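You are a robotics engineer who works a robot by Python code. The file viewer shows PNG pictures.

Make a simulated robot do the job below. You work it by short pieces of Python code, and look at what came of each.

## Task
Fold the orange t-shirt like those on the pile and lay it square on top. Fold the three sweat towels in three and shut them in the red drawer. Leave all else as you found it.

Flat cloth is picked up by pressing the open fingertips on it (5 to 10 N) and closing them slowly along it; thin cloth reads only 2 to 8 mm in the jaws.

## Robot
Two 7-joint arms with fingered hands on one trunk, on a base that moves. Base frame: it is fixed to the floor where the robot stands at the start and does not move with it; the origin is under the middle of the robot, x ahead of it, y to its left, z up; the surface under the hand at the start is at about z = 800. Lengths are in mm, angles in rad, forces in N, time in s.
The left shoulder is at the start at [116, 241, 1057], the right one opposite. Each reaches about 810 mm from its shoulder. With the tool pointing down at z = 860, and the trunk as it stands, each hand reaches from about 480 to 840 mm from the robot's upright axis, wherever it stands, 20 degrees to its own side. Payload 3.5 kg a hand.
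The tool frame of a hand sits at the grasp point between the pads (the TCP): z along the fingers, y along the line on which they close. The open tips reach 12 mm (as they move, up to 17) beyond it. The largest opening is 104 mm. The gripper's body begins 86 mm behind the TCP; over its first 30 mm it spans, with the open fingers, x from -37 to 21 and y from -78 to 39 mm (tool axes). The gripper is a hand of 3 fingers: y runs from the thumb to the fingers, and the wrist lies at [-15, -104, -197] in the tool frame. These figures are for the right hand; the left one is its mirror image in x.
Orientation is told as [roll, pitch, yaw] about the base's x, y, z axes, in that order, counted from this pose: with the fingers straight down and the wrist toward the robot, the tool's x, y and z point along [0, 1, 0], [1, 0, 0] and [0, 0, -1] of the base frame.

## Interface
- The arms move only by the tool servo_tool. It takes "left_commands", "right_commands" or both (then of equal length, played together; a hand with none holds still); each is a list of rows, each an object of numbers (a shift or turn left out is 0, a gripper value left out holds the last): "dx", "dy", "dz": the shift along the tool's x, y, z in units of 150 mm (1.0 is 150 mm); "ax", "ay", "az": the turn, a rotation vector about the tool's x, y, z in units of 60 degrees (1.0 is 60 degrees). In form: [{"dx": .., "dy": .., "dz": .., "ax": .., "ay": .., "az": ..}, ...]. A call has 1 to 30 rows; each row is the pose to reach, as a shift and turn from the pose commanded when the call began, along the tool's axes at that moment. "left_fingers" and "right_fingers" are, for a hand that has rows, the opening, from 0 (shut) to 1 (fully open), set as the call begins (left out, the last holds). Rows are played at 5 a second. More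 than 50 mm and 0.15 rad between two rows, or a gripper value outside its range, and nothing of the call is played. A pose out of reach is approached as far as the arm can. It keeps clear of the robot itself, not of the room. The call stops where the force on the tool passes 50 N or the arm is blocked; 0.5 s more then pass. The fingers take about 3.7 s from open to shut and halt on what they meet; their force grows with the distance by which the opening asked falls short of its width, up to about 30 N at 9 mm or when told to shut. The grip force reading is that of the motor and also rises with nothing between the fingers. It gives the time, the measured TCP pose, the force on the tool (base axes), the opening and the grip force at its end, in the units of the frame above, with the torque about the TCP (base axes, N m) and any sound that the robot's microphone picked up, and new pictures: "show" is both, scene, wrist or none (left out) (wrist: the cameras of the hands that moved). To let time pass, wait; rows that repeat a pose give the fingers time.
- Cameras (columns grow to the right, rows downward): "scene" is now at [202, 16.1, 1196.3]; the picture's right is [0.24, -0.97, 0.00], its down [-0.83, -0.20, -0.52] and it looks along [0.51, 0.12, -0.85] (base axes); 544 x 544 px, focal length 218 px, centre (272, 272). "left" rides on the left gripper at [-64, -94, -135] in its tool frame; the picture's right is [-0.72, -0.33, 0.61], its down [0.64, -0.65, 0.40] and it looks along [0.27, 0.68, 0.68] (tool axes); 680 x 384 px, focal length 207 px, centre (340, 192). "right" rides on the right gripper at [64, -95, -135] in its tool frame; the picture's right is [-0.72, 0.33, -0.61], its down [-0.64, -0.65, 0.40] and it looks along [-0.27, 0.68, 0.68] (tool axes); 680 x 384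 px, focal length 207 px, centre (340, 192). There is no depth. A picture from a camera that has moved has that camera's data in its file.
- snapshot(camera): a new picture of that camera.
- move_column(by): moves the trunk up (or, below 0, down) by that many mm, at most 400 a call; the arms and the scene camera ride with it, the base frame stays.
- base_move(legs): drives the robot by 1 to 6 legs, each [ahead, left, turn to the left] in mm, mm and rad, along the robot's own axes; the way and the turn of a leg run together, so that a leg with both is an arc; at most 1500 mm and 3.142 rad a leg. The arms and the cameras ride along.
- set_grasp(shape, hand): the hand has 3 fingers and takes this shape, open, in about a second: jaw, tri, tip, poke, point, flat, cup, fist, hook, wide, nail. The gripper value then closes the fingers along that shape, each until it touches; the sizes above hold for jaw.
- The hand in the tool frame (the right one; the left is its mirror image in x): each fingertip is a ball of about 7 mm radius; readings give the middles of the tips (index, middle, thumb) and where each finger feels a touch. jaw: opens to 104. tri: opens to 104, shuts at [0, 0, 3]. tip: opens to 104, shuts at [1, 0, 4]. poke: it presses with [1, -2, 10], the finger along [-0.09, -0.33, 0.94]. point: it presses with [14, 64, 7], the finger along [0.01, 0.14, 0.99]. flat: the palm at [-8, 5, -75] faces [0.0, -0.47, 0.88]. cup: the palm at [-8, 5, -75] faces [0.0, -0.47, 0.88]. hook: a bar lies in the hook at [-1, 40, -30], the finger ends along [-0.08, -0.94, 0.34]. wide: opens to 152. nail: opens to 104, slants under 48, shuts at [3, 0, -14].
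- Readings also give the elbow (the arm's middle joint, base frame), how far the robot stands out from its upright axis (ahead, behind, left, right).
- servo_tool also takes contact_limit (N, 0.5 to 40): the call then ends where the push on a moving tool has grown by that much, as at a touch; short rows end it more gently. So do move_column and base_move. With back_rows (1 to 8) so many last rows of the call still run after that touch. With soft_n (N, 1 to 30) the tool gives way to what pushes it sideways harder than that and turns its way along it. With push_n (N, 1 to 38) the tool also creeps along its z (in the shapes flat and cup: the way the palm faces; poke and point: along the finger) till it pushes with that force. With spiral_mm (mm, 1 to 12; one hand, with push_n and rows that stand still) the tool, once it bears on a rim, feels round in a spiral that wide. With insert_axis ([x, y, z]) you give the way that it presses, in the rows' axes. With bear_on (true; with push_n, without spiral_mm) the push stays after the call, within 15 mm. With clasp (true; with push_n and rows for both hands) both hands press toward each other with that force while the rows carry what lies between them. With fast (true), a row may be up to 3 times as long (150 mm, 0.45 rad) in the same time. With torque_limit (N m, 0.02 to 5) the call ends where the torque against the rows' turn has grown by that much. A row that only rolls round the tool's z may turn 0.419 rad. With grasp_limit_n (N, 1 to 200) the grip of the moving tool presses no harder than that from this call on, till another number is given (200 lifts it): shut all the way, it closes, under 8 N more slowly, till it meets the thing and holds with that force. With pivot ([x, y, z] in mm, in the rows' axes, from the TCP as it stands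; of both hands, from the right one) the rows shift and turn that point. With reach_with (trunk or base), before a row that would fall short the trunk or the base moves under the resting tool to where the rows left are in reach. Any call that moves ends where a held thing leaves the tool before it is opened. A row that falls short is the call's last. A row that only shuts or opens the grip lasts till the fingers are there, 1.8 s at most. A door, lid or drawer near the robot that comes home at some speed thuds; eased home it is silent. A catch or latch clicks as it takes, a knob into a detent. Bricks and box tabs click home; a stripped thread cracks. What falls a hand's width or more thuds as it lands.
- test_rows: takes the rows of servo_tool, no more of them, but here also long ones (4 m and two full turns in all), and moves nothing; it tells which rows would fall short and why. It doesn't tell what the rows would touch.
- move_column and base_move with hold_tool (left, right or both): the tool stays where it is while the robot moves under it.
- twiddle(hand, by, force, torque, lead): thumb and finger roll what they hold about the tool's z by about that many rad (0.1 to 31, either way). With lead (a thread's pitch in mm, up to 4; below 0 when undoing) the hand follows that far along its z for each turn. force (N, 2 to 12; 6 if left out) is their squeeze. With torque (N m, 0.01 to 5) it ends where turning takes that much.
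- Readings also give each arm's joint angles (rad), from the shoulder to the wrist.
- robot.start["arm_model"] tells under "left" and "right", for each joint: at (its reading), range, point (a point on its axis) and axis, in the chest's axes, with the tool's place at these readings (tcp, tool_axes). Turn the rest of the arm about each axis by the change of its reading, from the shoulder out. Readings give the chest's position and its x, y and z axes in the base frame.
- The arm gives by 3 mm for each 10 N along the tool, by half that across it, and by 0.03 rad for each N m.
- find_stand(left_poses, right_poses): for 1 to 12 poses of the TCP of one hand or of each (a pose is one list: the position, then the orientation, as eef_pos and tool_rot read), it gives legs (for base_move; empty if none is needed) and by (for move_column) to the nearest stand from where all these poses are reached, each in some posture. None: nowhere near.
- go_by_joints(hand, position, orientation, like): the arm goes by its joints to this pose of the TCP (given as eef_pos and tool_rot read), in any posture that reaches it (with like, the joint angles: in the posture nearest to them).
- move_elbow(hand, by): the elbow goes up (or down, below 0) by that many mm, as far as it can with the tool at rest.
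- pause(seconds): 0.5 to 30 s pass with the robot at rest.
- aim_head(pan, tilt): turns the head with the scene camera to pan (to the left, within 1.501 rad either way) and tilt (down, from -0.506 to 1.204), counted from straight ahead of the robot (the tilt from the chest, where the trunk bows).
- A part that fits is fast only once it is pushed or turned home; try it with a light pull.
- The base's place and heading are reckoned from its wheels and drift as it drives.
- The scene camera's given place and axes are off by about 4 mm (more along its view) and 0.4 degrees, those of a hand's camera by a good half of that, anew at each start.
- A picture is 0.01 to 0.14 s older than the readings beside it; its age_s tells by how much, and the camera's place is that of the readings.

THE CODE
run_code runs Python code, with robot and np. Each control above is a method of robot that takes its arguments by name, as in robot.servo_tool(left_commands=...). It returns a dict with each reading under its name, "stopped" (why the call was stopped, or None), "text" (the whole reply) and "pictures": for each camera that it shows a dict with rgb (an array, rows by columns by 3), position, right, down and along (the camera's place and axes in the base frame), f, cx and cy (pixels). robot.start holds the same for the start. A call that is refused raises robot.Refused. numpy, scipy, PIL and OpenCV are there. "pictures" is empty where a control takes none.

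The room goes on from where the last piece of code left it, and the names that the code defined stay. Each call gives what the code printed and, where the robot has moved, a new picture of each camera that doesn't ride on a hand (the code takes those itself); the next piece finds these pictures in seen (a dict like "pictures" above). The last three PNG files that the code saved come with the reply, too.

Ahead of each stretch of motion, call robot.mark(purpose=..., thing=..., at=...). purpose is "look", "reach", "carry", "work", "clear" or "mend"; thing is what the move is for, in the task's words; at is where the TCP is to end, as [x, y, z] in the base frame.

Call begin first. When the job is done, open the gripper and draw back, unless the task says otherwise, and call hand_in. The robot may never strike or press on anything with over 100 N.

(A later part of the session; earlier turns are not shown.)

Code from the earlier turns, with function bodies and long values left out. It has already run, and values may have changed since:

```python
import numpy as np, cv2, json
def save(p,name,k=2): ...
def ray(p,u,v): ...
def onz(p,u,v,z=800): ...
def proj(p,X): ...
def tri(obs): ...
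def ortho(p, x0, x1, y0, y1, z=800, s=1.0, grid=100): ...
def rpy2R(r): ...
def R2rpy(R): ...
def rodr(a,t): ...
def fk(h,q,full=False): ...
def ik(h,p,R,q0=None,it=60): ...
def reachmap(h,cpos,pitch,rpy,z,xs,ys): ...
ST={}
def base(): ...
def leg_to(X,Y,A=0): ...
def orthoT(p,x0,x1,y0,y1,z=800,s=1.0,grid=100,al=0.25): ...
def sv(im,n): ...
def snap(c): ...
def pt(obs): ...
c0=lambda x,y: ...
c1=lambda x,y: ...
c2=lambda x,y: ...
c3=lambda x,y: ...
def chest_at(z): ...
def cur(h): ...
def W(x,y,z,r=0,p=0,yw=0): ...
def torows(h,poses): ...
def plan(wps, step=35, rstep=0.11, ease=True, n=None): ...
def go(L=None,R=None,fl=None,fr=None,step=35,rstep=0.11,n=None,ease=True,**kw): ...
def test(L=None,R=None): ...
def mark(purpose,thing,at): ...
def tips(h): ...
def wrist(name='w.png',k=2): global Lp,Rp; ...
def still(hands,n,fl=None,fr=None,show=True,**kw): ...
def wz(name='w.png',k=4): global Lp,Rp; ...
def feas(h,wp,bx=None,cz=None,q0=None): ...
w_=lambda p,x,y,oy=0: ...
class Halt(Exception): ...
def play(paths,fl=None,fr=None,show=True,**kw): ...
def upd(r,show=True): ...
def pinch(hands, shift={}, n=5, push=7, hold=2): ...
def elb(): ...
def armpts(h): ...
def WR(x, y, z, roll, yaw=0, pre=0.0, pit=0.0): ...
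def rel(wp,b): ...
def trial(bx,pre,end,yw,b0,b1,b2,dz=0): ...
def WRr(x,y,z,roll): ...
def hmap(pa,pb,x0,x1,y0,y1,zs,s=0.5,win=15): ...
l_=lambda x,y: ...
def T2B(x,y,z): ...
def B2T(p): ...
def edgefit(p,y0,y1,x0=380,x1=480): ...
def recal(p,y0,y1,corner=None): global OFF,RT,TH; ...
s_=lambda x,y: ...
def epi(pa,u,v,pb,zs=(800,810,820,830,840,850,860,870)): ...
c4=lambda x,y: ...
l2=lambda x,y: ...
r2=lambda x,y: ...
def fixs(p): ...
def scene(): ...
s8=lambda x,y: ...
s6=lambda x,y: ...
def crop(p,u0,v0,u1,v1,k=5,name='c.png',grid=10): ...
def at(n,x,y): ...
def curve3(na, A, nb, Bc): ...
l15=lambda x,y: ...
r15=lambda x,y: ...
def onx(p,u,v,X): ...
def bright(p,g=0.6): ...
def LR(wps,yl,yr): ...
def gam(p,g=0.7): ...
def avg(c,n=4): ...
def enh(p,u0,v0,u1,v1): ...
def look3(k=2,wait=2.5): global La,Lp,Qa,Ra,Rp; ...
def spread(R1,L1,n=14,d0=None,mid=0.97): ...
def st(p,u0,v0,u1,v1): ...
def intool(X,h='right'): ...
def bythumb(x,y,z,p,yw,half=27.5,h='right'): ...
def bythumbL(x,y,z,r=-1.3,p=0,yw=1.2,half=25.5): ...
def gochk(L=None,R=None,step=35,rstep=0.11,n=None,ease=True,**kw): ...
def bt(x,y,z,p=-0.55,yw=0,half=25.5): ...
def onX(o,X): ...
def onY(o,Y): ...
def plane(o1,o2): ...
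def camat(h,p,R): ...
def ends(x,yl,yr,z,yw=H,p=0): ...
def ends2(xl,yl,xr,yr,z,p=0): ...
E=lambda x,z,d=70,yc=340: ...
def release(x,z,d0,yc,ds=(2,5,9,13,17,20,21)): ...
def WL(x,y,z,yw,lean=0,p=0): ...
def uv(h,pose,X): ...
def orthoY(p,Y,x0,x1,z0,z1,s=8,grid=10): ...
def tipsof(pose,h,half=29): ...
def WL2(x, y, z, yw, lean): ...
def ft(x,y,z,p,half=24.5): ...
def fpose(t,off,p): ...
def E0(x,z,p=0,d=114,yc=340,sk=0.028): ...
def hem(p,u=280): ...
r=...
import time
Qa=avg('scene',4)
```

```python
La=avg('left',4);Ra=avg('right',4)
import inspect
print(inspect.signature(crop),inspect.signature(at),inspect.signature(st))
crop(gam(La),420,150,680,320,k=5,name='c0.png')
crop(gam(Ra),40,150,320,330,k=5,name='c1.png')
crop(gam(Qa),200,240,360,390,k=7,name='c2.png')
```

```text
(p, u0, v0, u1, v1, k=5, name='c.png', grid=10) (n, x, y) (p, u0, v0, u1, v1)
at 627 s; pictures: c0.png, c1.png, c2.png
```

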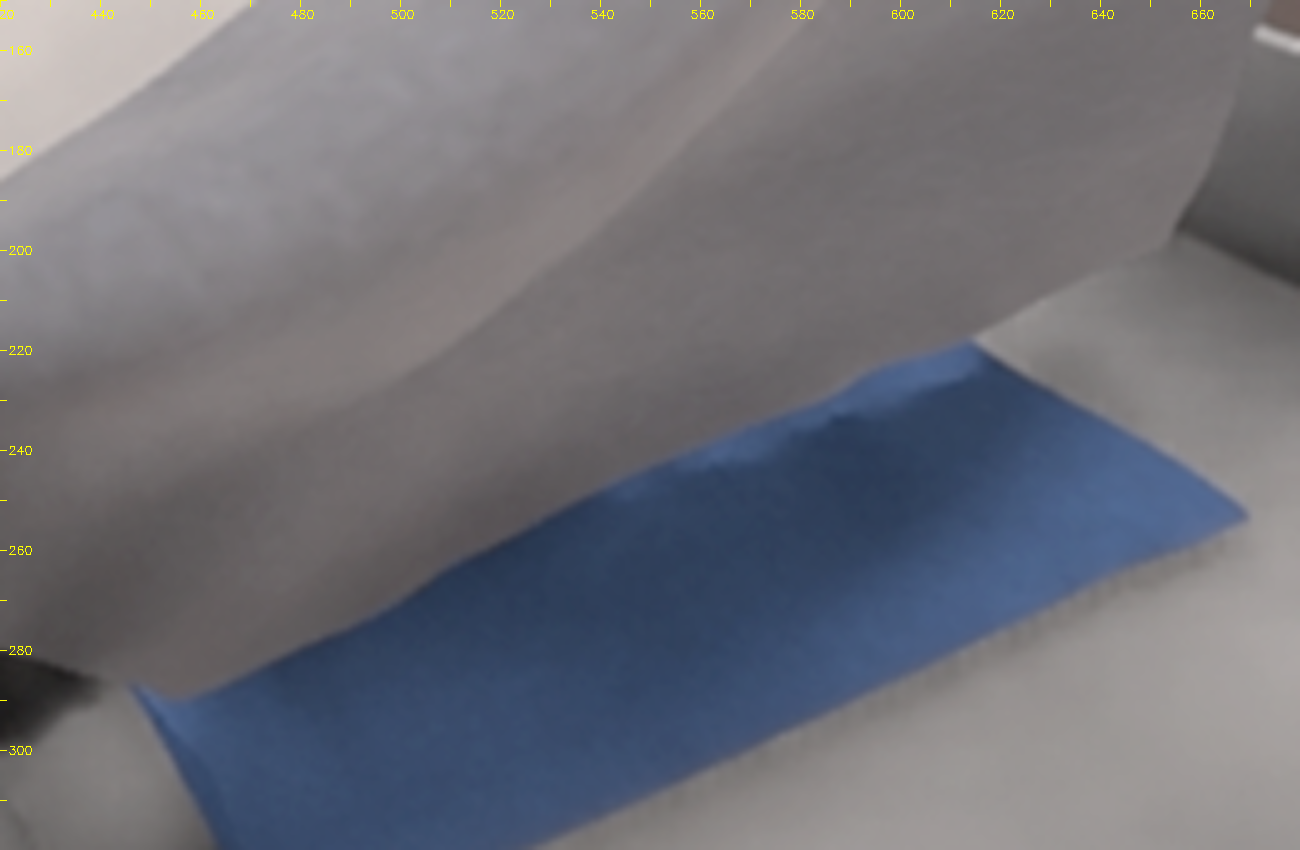

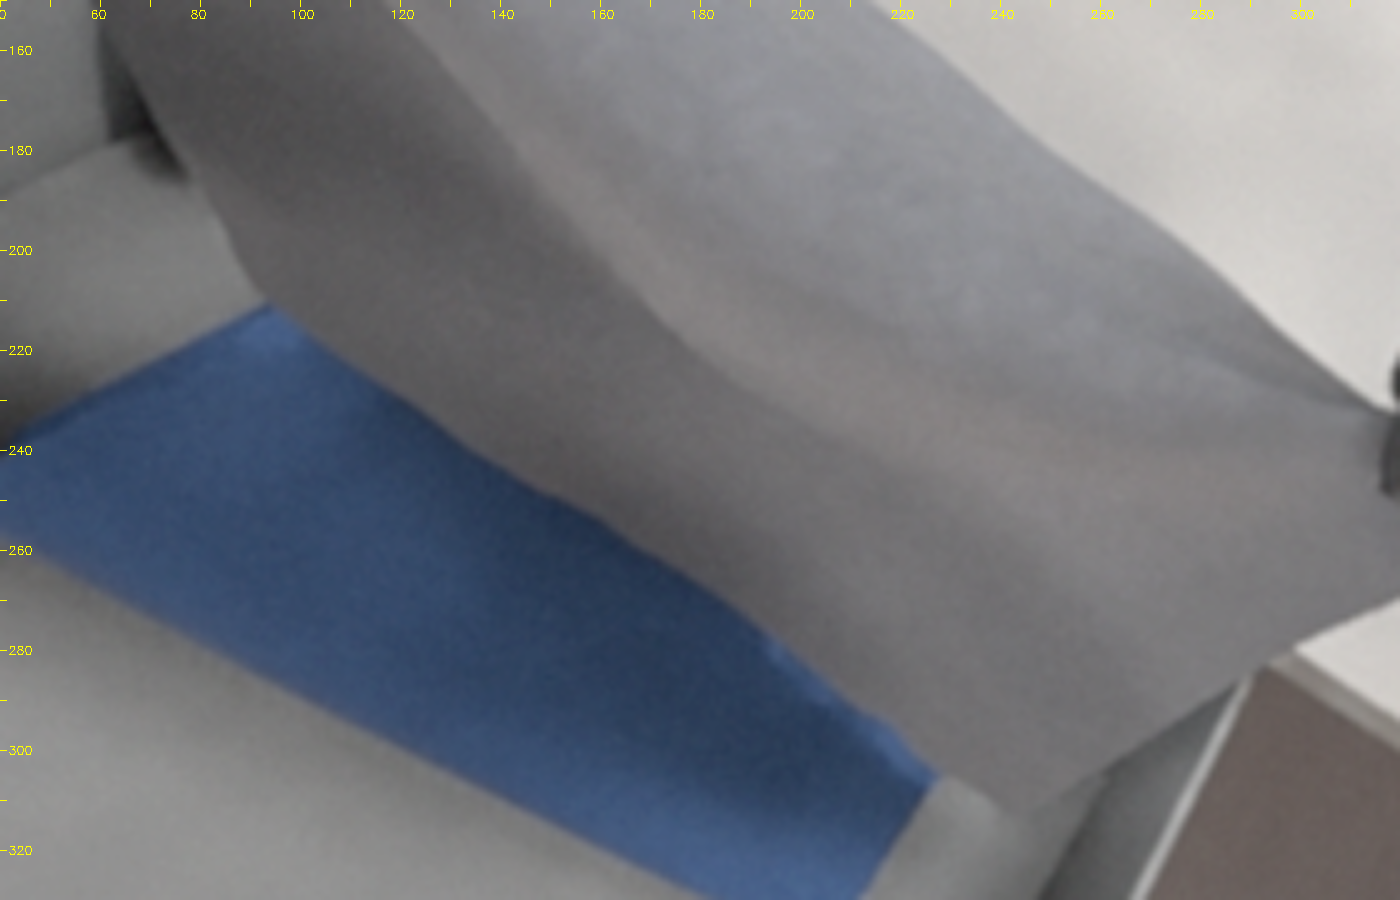

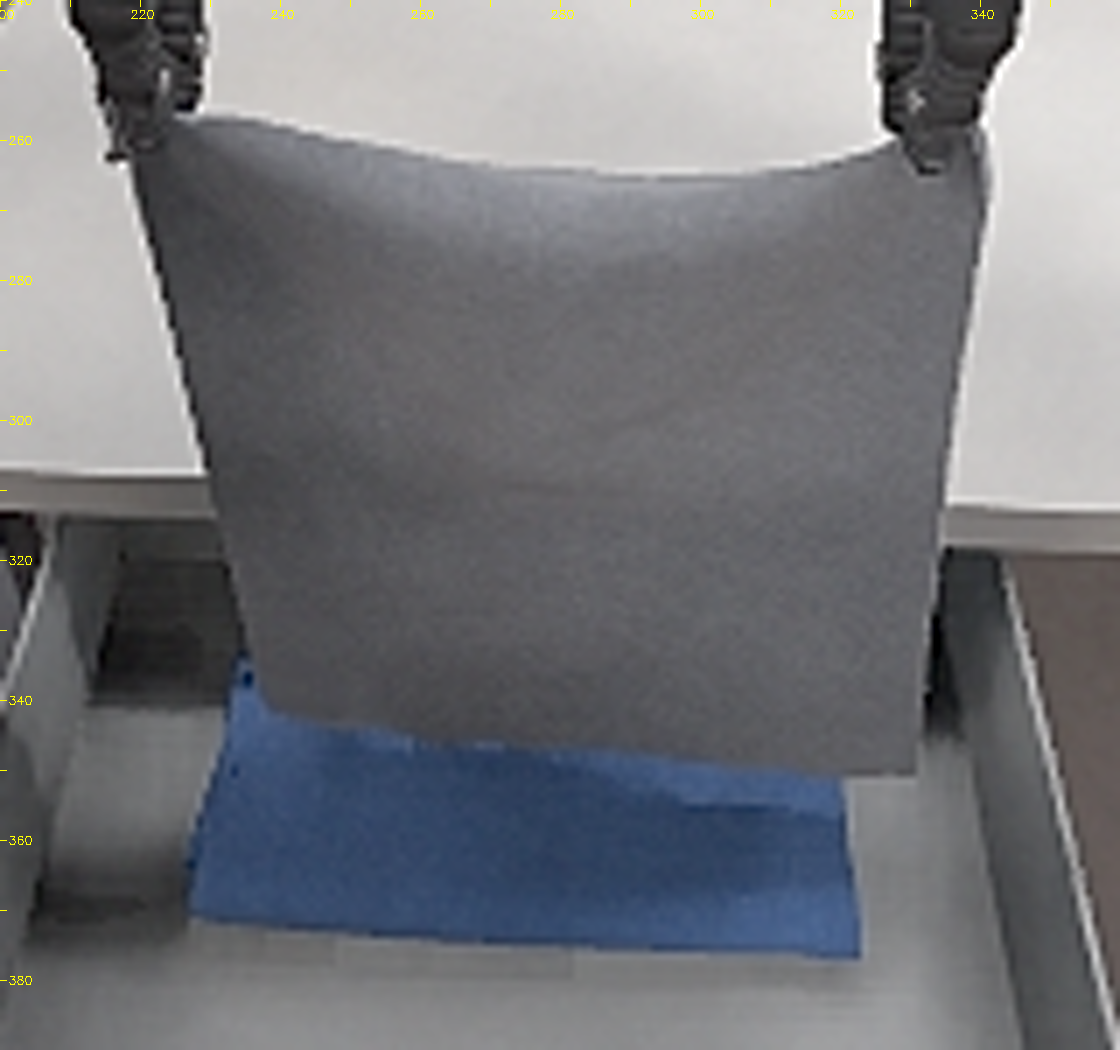

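```python
print('L hem',pt([at('c0',175,703),at('c1',262,292),at('c2',265,710)]))
print('R hem',pt([at('c0',1170,243),at('c1',1022,815),at('c2',917,776)]))
print('R hem scene+right',pt([at('c1',1022,815),at('c2',917,776)]),'l+r',pt([at('c0',1170,243),at('c1',1022,815)]))
print('L hem l+r',pt([at('c0',175,703),at('c1',262,292)]))
for x,y in [(133,160),(170,330),(205,470),(245,640)]:
    print('left edge',onX(at('c2',x,y),400),onX(at('c2',x,y),385))
for x,y in [(990,170),(965,340),(945,500),(925,660)]:
    print('right edge',onX(at('c2',x,y),405),onX(at('c2',x,y),380))
from scipy.optimize import minimize
def simrod(path,L=312,Lg=14,mu=0.35,ds=6.0,x0=None,state=None):
    # quasi-static heavy strip, pinned at its top; floor z=0 with Coulomb friction. weight per length 1
    n=int(round(L/ds));ds=L/n;Bk=Lg**3
    th=np.full(n,-np.pi/2-0.01) if state is None else state[0].copy()
    def pos(th,P): return P[0]+np.cumsum(ds*np.cos(th)),P[1]+np.cumsum(ds*np.sin(th))
    xa,za=pos(th,path[0]) if state is None else state[1:3];N=np.zeros(n) if state is None else state[3];kp=60.;out=[]
    for P in path:
      for it in range(2):
        def f(th):
            x,z=pos(th,P);d=np.diff(th);pen=np.minimum(z,0);u=x-xa;s=np.sqrt(u*u+0.02)
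            E=0.5*Bk/ds*(d@d)+ds*z.sum()+0.5*kp*(pen@pen)+mu*(N*s).sum()
            gx=mu*N*u/s;gz=ds+kp*pen
            Gx=np.cumsum(gx[::-1])[::-1];Gz=np.cumsum(gz[::-1])[::-1]
            g=ds*(-np.sin(th)*Gx+np.cos(th)*Gz);g[:-1]-=Bk/ds*d;g[1:]+=Bk/ds*d
            return E,g
        th=minimize(f,th,jac=True,method='BFGS',options=dict(maxiter=250,gtol=1e-1)).x
        x,z=pos(th,P);N=0.5*N+0.5*np.maximum(-kp*z,0)
      xa,za=x,z;out.append((np.r_[P[0],x],np.r_[P[1],z]))
    return out,(th,xa,za,N)
def lin(wps,st=4):
    o=[np.array(wps[0],float)]
    for a,b in zip(wps[:-1],wps[1:]):
        a=np.array(a,float);b=np.array(b,float);k=max(1,int(np.ceil(np.linalg.norm(b-a)/st)))
        o+=[a+(b-a)*(i+1)/k for i in range(k)]
    return o
def draw(outs,name,every=8):
    ims=[]
    for out in outs:
        im=np.full((330,640,3),255,np.uint8)
        for gx in range(-40,180,20):
            cv2.line(im,(int((gx+50)*3),0),(int((gx+50)*3),330),(225,225,225),1);cv2.putText(im,str(gx),(int((gx+50)*3),325),0,0.35,(0,0,255),1)
        for i,(x,z) in enumerate(out):
            if i%every==0 or i==len(out)-1:
                cv2.polylines(im,[np.stack([(x+50)*3,305-z*3],1).astype(np.int32)],False,(255,0,0) if i==len(out)-1 else (120,120,200),2 if i==len(out)-1 else 1)
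        ims.append(im)
    sv(np.vstack(ims),name)
t0=time.time()
o,_=simrod(lin([(0,313),(15,305),(125,180),(5,62),(70,22)]))
print(time.time()-t0);draw([o],'sim.png')
```

```text
L hem (array([381.4, 454.1, 715.1]), [array([-0.1, -0.4]), array([1.2, 3.2]), array([-1.3, -0.9])])
R hem (array([366.8, 175. , 724.6]), [array([-6.3,  0.4]), array([-1.7,  3.1]), array([ 1. , -0.9])])
R hem scene+right (array([374.4, 171.9, 705. ]), [array([-0.7, -0.4]), array([ 0.5, -0. ])]) l+r (array([365.4, 181. , 746. ]), [array([-3.6, -2.3]), array([-1.7,  2.3])])
L hem l+r (array([379.5, 451.5, 734. ]), [array([-0.6, -0.9]), array([-1.2,  0.8])])
left edge [ 400.   463.3 1004.5] [ 385.   457.2 1017.7]
left edge [400.  463.3 928.1] [385.  457.3 944.6]
left edge [400.  461.6 851.2] [385.  455.6 871. ]
left edge [400.  460.1 734.2] [385.  454.2 759. ]
right edge [ 405.   204.3 1012.5] [ 380.   212.8 1033.6]
right edge [405.  196.7 938.7] [380.  205.7 965. ]
right edge [405.  186.4 852.8] [380.  196.2 885.3]
right edge [405.  173.6 744.5] [380.  184.2 784.7]
3.449098587036133
at 627 s; pictures: sim.png
```

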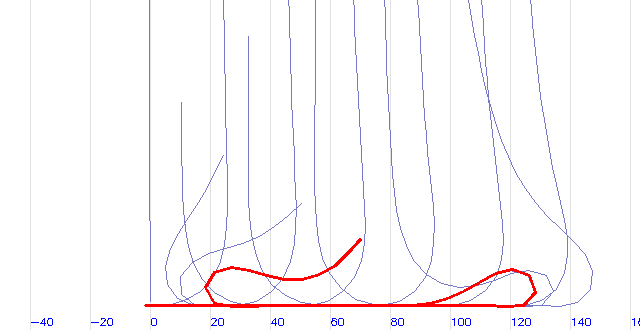

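```python
def silh(p,Y,name):
    return orthoY(gam(p),Y,350,500,950,1080,s=4,grid=20)
rows=[]
for Y in (420,340,260):
    rows.append(np.hstack([silh(q,Y,'') for q in (La,Ra,Qa)]))
sv(cv2.resize(np.vstack(rows),None,fx=0.85,fy=0.85),'sil.png')
crop(gam(La),320,190,420,290,k=8,name='c0.png')
crop(gam(Ra),270,190,370,290,k=8,name='c1.png')
print(B2T(La['position']),B2T(Ra['position']),B2T(Qa['position']))
```

```text
[ 312.50042849  387.17732572 1165.3       ] [ 315.84251025  286.17796686 1165.2       ] [  53.01332157  323.55956037 1309.7       ]
at 627 s; pictures: sil.png, c0.png, c1.png
```

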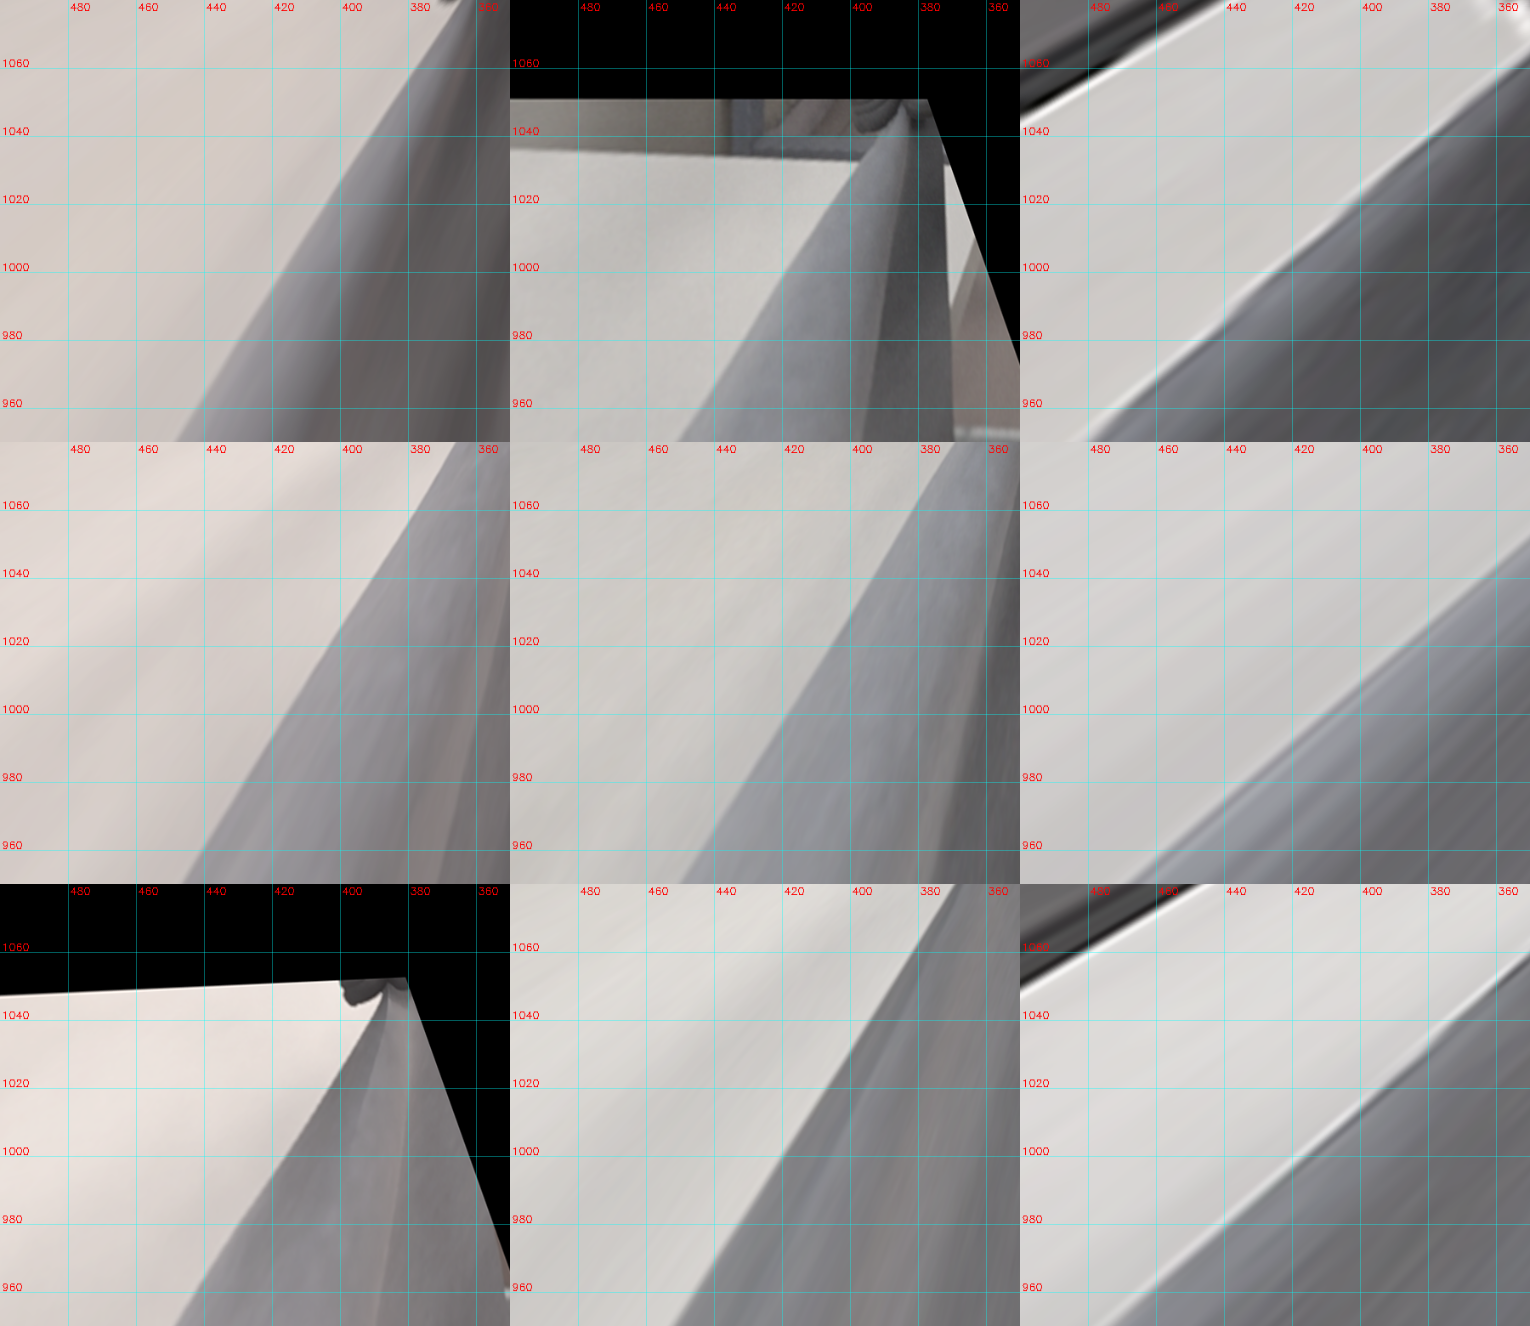

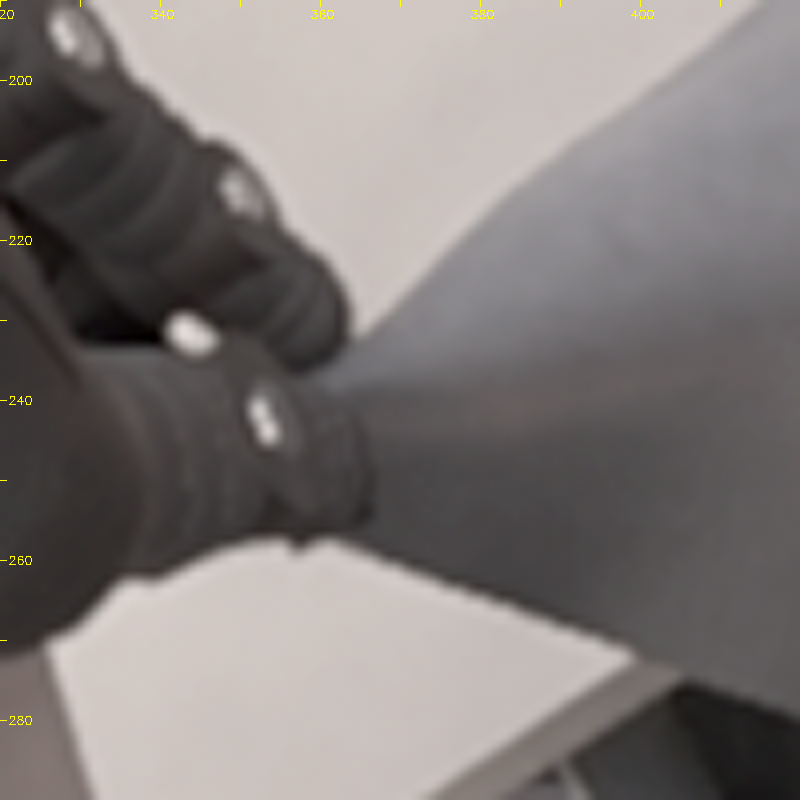

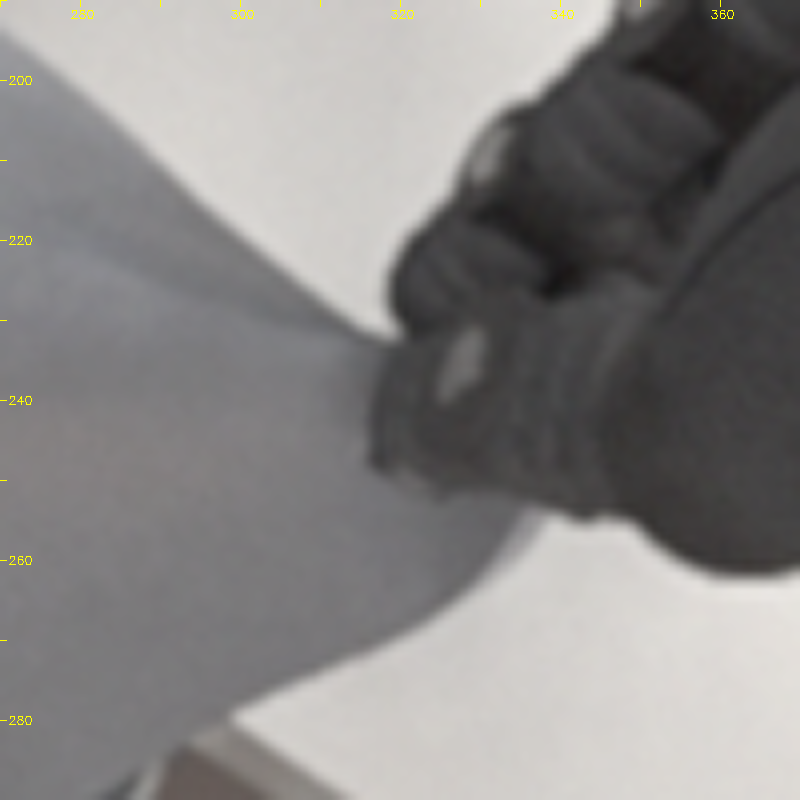

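```python
ims=[]
for i in range(3):
    if i: upd(robot.pause(seconds=0.6))
    q=snap('left');ims.append(cv2.resize(gam(q)['rgb'][150:320,420:680],None,fx=2,fy=2,interpolation=cv2.INTER_CUBIC))
sv(np.hstack(ims),'w.png')
outs=[]
for Lg,mu in ((14,0.6),(10,0.6),(14,0.3)):
    o,_=simrod(lin([(0,321),(20,312),(116,204),(108,186),(-10,76),(-4,62),(40,46),(62,32)]),L=320,Lg=Lg,mu=mu,ds=5)
    outs.append(o)
draw(outs,'sim.png')
```

```text
t 627.2 | l [ 405.3  454.2 1029.7] [0.   0.   0.03] F[0.1, -0.6, -0.5] gap 0.0 gf 30 | r [ 411.   225.8 1029.7] [0.   0.01 0.03] F[0.5, 0.6, -0.5] gap 0.0 gf 29 {'stops so far': 1}
t 627.8 | l [ 405.3  454.2 1029.7] [0.   0.   0.03] F[-0.2, -0.4, -0.5] gap 0.0 gf 30 | r [ 411.   225.8 1029.7] [0.   0.01 0.03] F[0.5, 0.6, -0.7] gap 0.0 gf 31 {'stops so far': 1}
at 628 s; pictures: scene, w.png, sim.png
```

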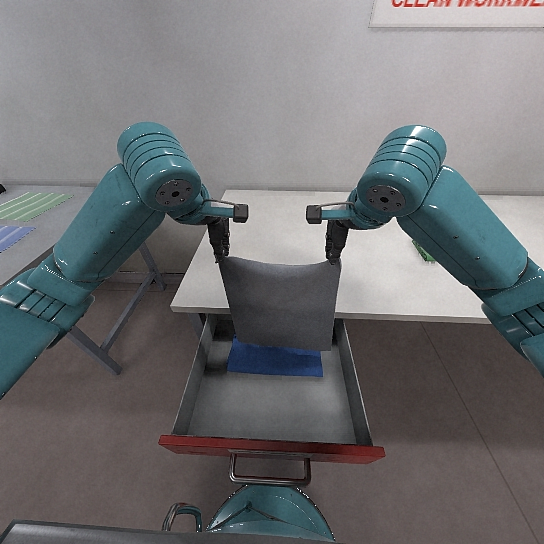

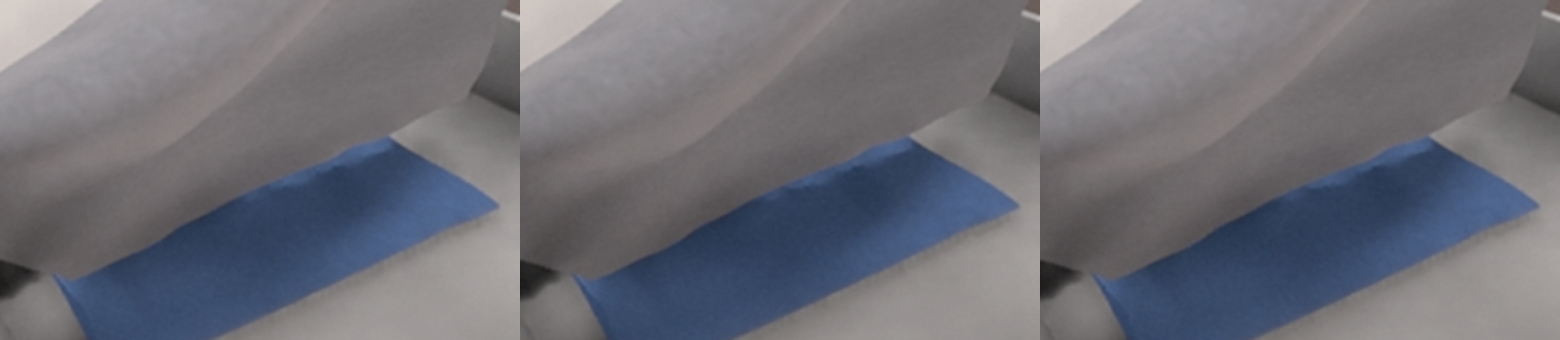

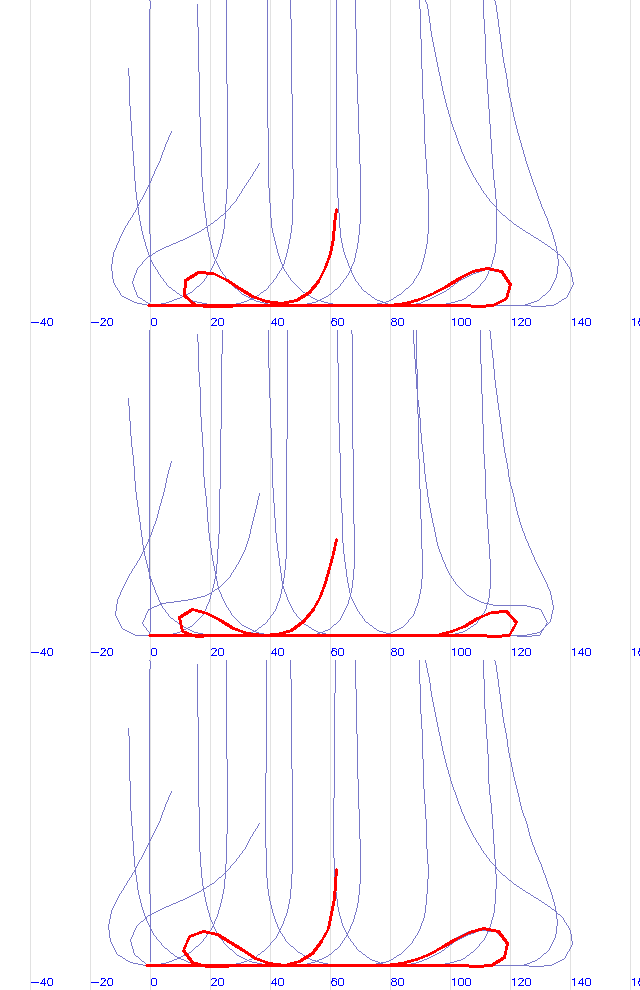

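```python
def EG(x,z,p=0,dz=10,yc=340,d=114,sk=0.028):
    return W(x-d*sk,yc+d,z+dz/2,0,p,sk),W(x+d*sk,yc-d,z-dz/2,0,p,sk)
mark('carry','grey sweat towel',(222,340,1000))
upd(robot.base_move(legs=[leg_to(-222,base()[1]-2,base()[2])]))
l,r=EG(222,1000)
gochk([l],[r],step=16)
upd(robot.pause(seconds=1.5),False)
look3(wait=0.1)
print(base())
```

```text
t 629.3 | l [ 301.2  452.8 1030.5] [0.   0.   0.03] F[0.1, -0.3, 0.1] gap 0.0 gf 30 | r [ 307.7  224.3 1030.1] [0.   0.01 0.03] F[0.5, 0.7, 0.0] gap 0.0 gf 30 {'stops so far': 1}
t 631.5 | l [ 219.1  454.  1005.3] [0.   0.   0.03] F[0.9, -0.8, -0.3] gap 0.0 gf 30 | r [225.3 226.3 994.9] [0.   0.   0.03] F[0.6, 0.2, 0.4] gap 0.0 gf 30 {'stops so far': 1}
[-222.91309622  316.83276259    0.02175264]
at 634 s; pictures: scene, w.png
```

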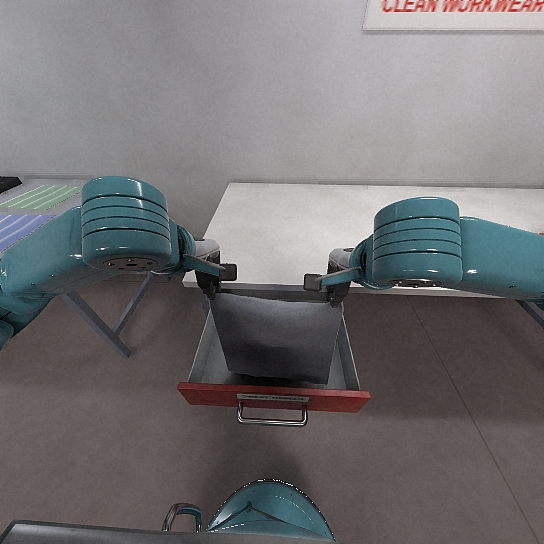

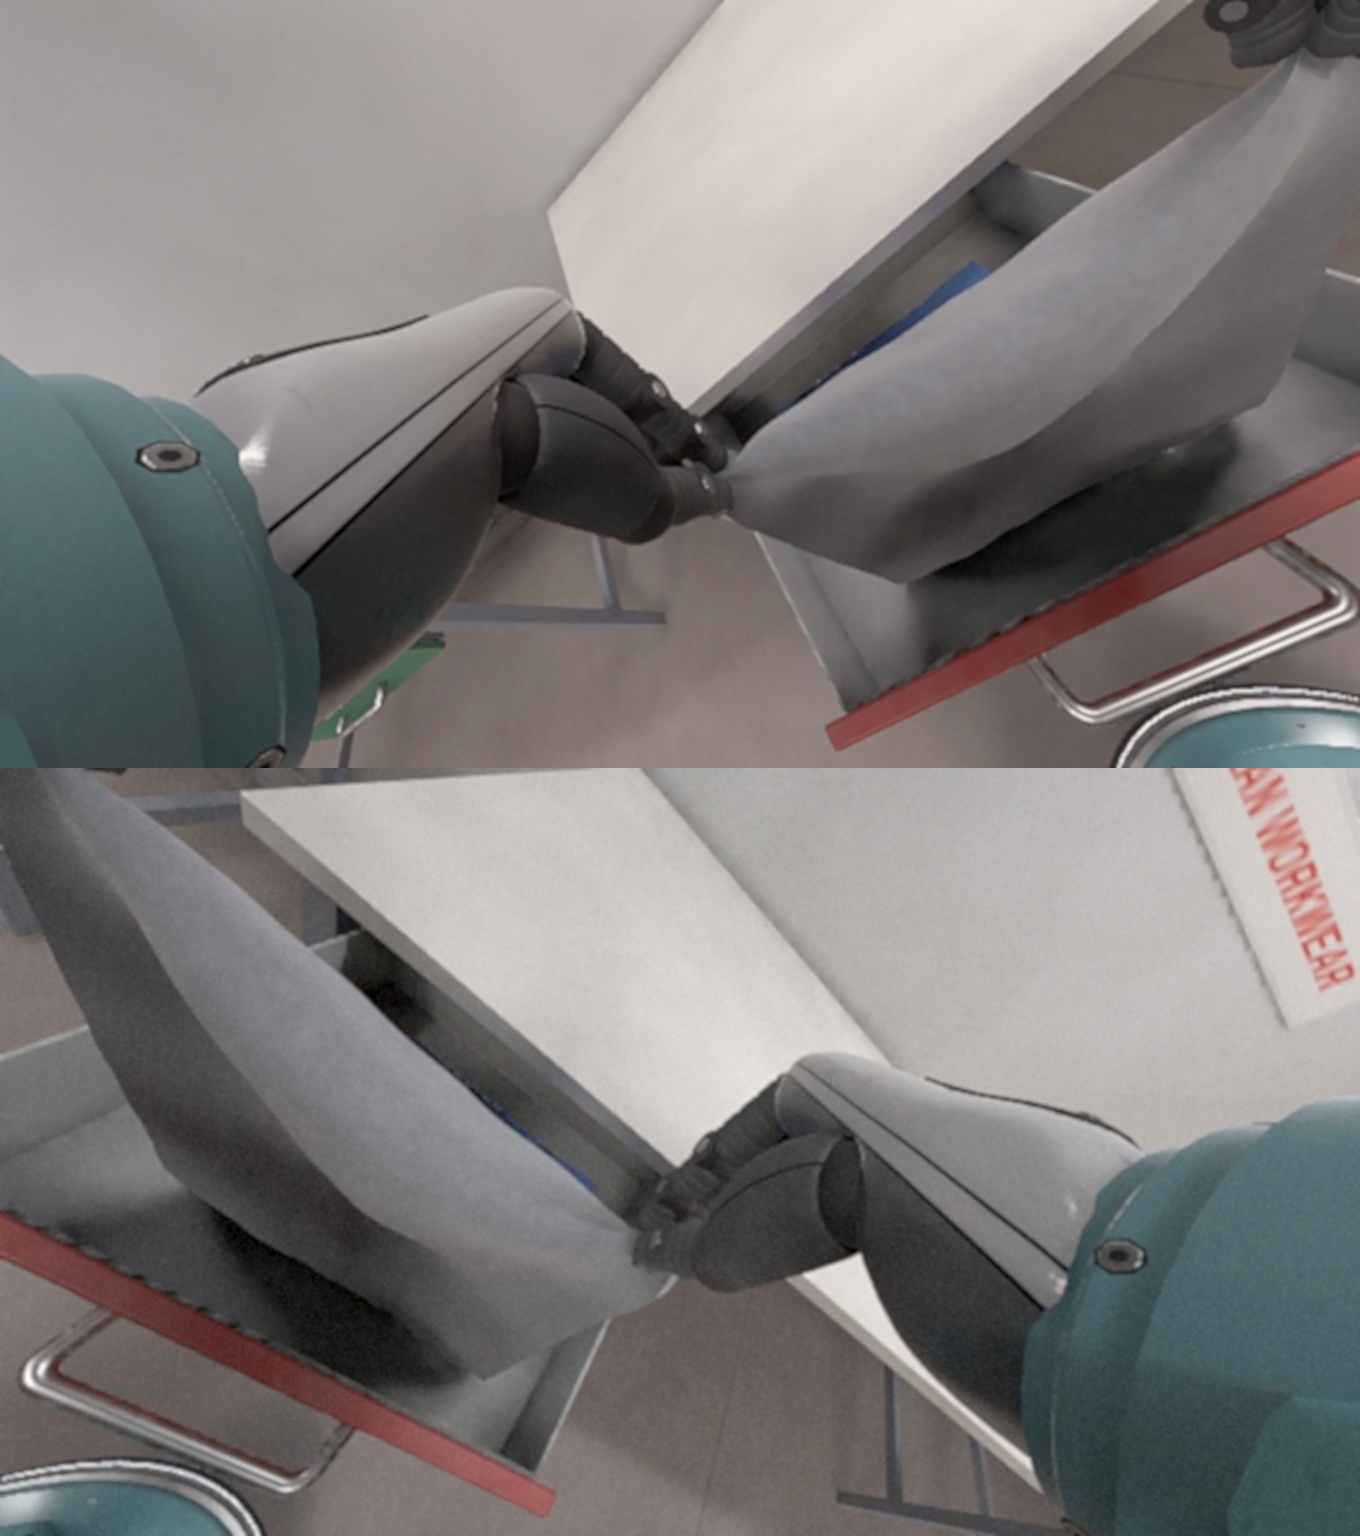

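```python
La=avg('left',4);Ra=avg('right',4);Qa=avg('scene',4)
crop(st(La,400,170,680,380),400,170,680,380,k=5,name='c0.png')
crop(st(Ra,0,160,290,380),0,160,290,380,k=5,name='c1.png')
crop(st(Qa,170,280,380,420),170,280,380,420,k=7,name='c2.png')
```

```text
at 634 s; pictures: c0.png, c1.png, c2.png
```

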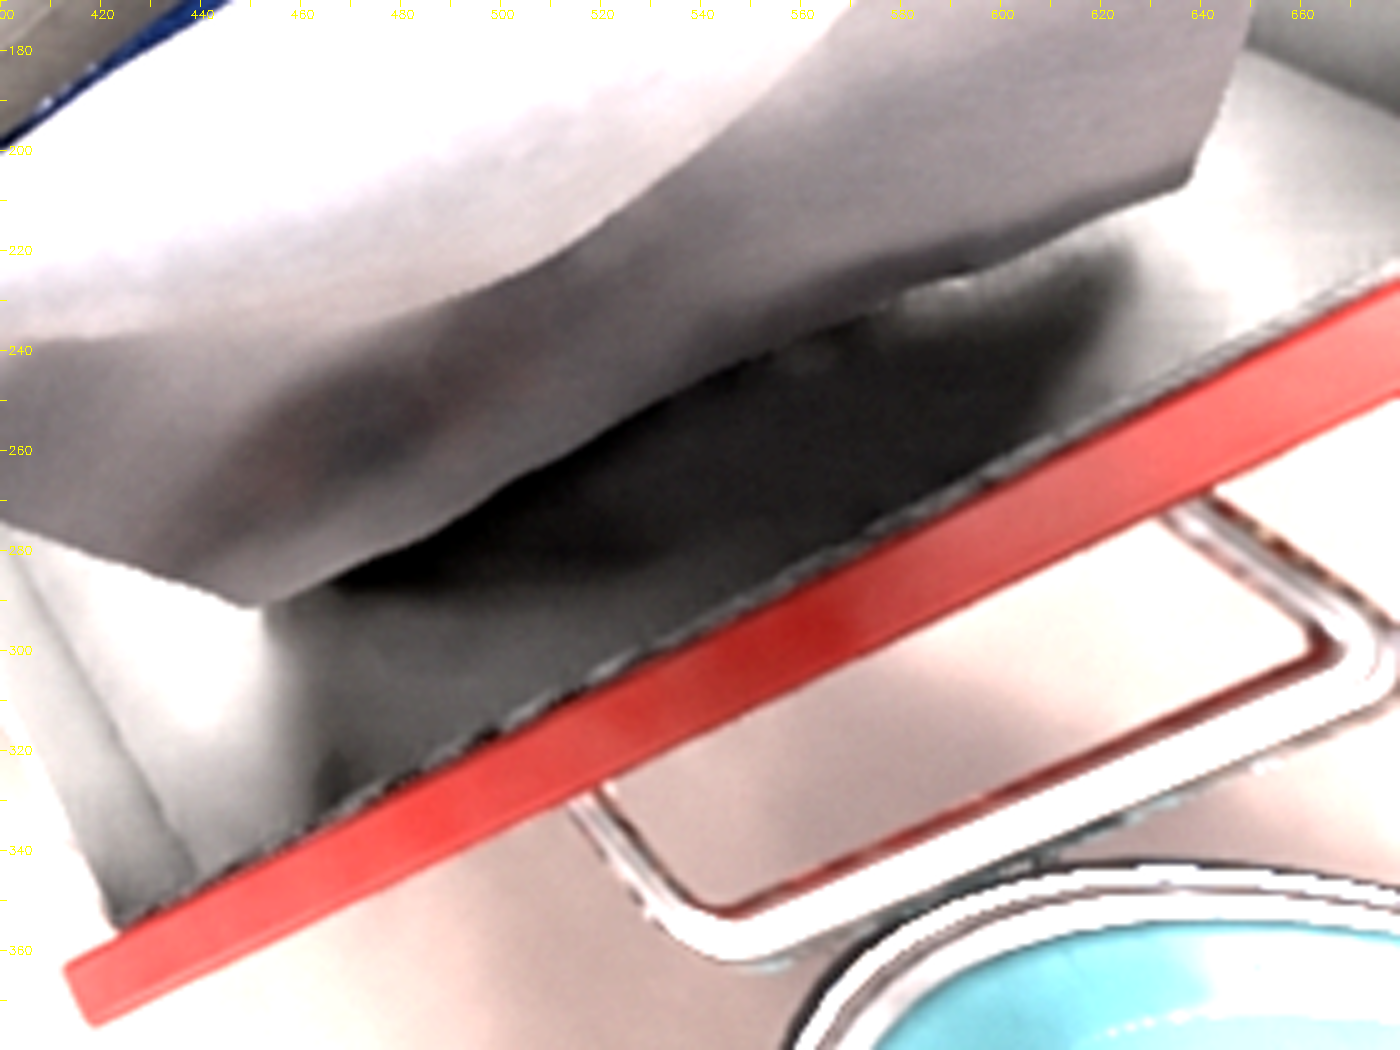

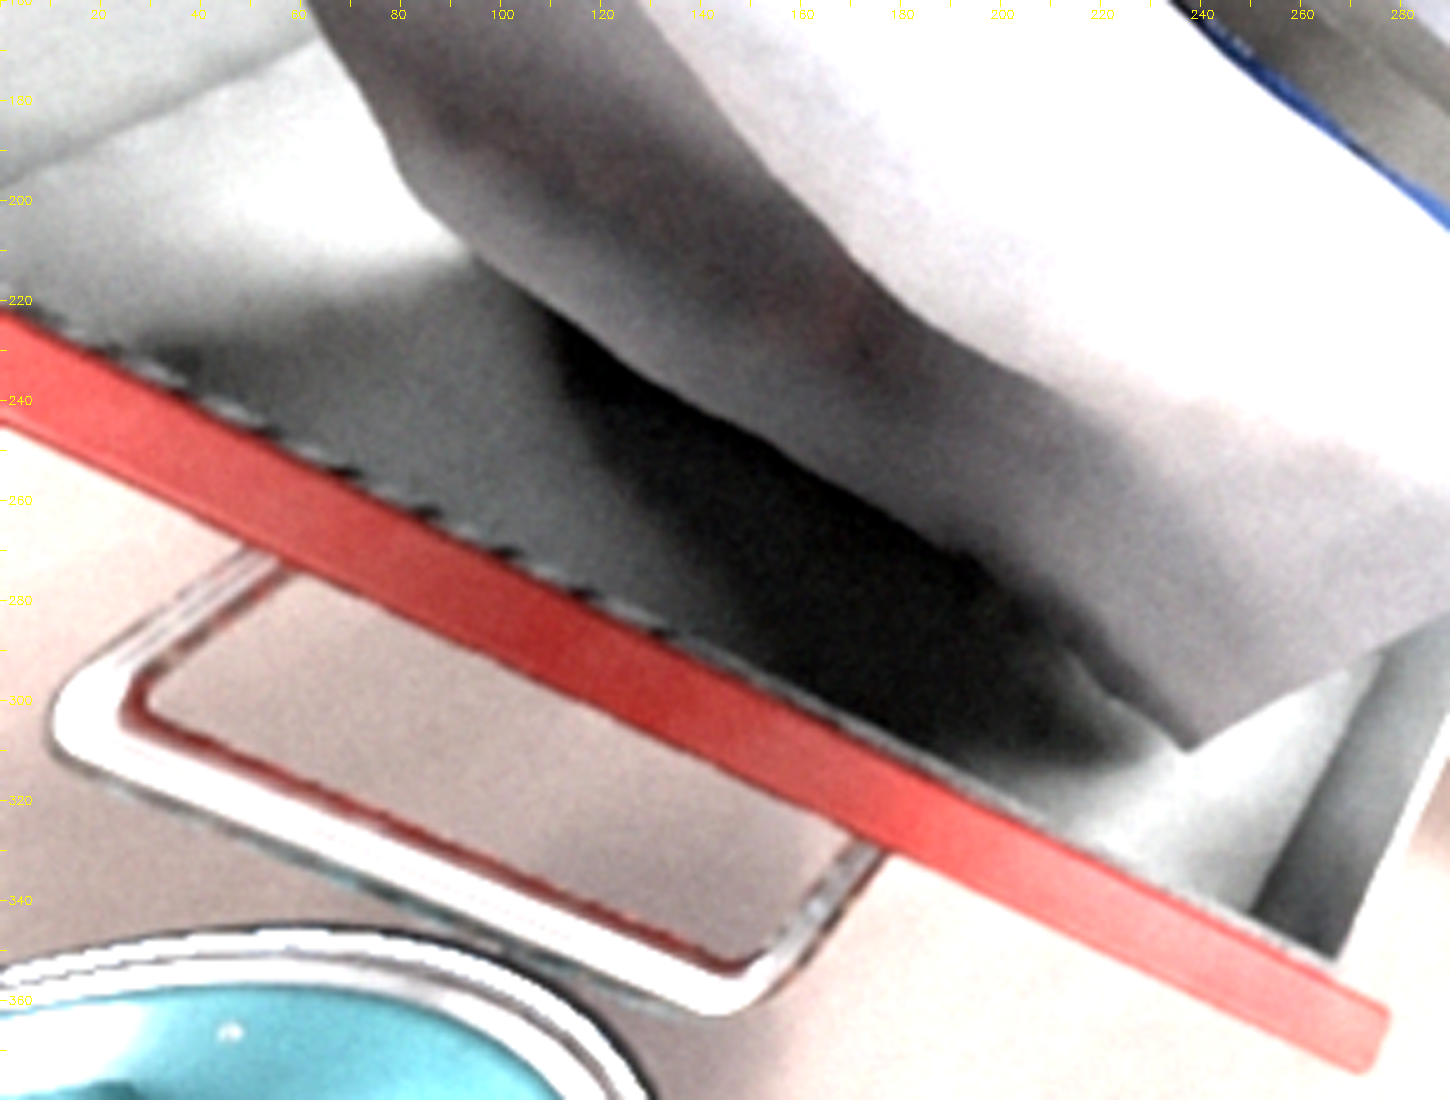

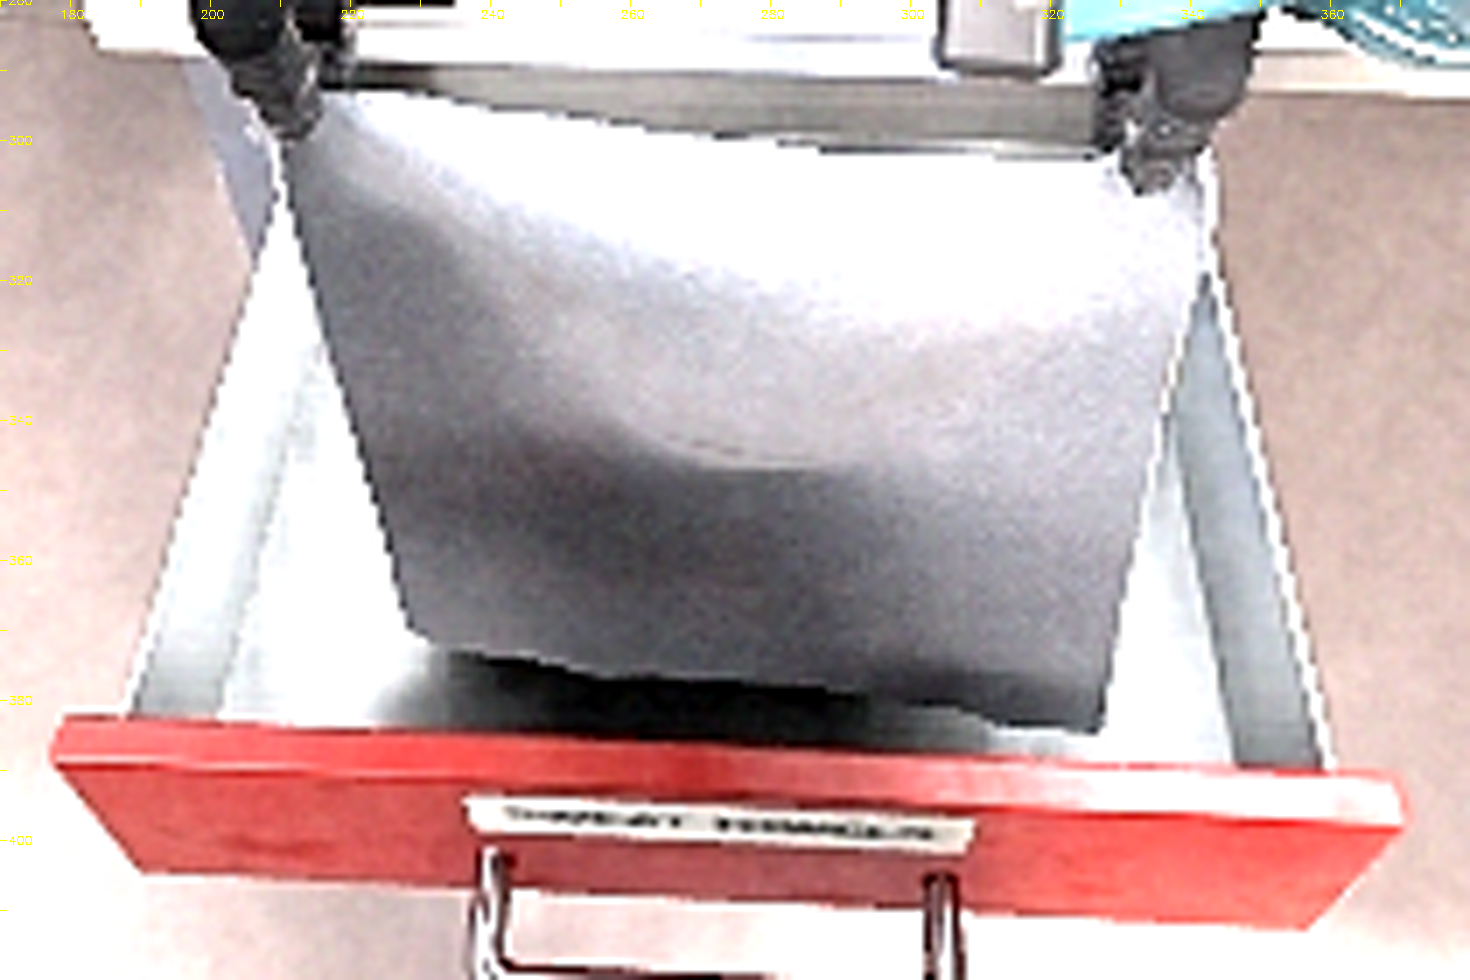

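```python
print('L hem',pt([at('c0',250,609),at('c1',400,180),at('c2',412,634)]))
print('L hem l+s',pt([at('c0',250,609),at('c2',412,634)]))
print('R hem',pt([at('c0',1190,186),at('c1',1190,752),at('c2',1100,733)]))
print('R hem r+s',pt([at('c1',1190,752),at('c2',1100,733)]))
print('panel L inner',pt([at('c0',62,966),at('c2',66,716)]),'outer',pt([at('c0',92,1027),at('c2',50,762)]))
print('panel R inner',pt([at('c1',1392,1010),at('c2',1398,778)]),'outer',pt([at('c1',1368,1076),at('c2',1408,826)]))
for x,y in [(250,609),(420,540),(600,435),(800,340),(1000,265),(1190,186)]:
    print(B2T(onz(*at('c0',x,y),z=680)).round(0),end=' ')
print()
for x,y in [(400,180),(600,340),(800,460),(1000,580),(1190,752)]:
    print(B2T(onz(*at('c1',x,y),z=680)).round(0),end=' ')
print()
for x,y in [(412,634),(600,676),(800,690),(950,715),(1100,733)]:
    print(B2T(onz(*at('c2',x,y),z=680)).round(0),end=' ')
```

```text
L hem (array([192.2, 459. , 719.5]), [array([-0.8,  0.3]), array([-0.1,  5.4]), array([-1. , -2.2])])
L hem l+s (array([195.7, 460.8, 696.6]), [array([ 0.3, -0.3]), array([-0.2,  0. ])])
R hem (array([180.3, 189.8, 697.2]), [array([-3.9, -0.5]), array([-2.1,  2.4]), array([ 0.8, -0.8])])
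R hem r+s (array([187.6, 185.3, 672.4]), [array([-0.8, -0.4]), array([ 0.6, -0. ])])
panel L inner (array([129.4, 551.2, 774.3]), [array([-0.4,  0.1]), array([0.3, 0.1])]) outer (array([115.2, 550.9, 773.7]), [array([-0.6,  0.2]), array([0.4, 0.1])])
panel R inner (array([149.5, 106.1, 755.2]), [array([-0.1, -0. ]), array([ 0.1, -0. ])]) outer (array([133.8, 107.2, 759.3]), [array([-0.7, -0.1]), array([ 0.4, -0.2])])
[198. 464. 680.] [192. 401. 680.] [194. 335. 680.] [191. 274. 680.] [184. 224. 680.] [180. 180. 680.] 
[204. 482. 680.] [197. 413. 680.] [198. 348. 680.] [200. 275. 680.] [187. 185. 680.] 
[202. 464. 680.] [192. 385. 680.] [192. 306. 680.] [187. 247. 680.] [185. 189. 680.]
at 634 s; pictures: none, as the robot has not moved
```

```python
wp=[EG(201,982,sk=0.07),EG(212,968,sk=0.07),EG(240,958,sk=0.06),EG(280,908,sk=0.045),EG(318,860,sk=0.035)]
mark('work','grey sweat towel',(318,340,860))
gochk([w[0] for w in wp],[w[1] for w in wp],step=11)
look3(wait=1.0)
```

```text
t 638.7 | l [314.2 453.8 864.8] [-0.   -0.    0.03] F[0.1, -0.5, 0.5] gap 0.0 gf 30 | r [321.5 225.9 855.3] [-0.   -0.    0.04] F[0.0, 0.4, 0.2] gap 0.0 gf 30 {'stops so far': 1}
at 639 s; pictures: scene, w.png
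```

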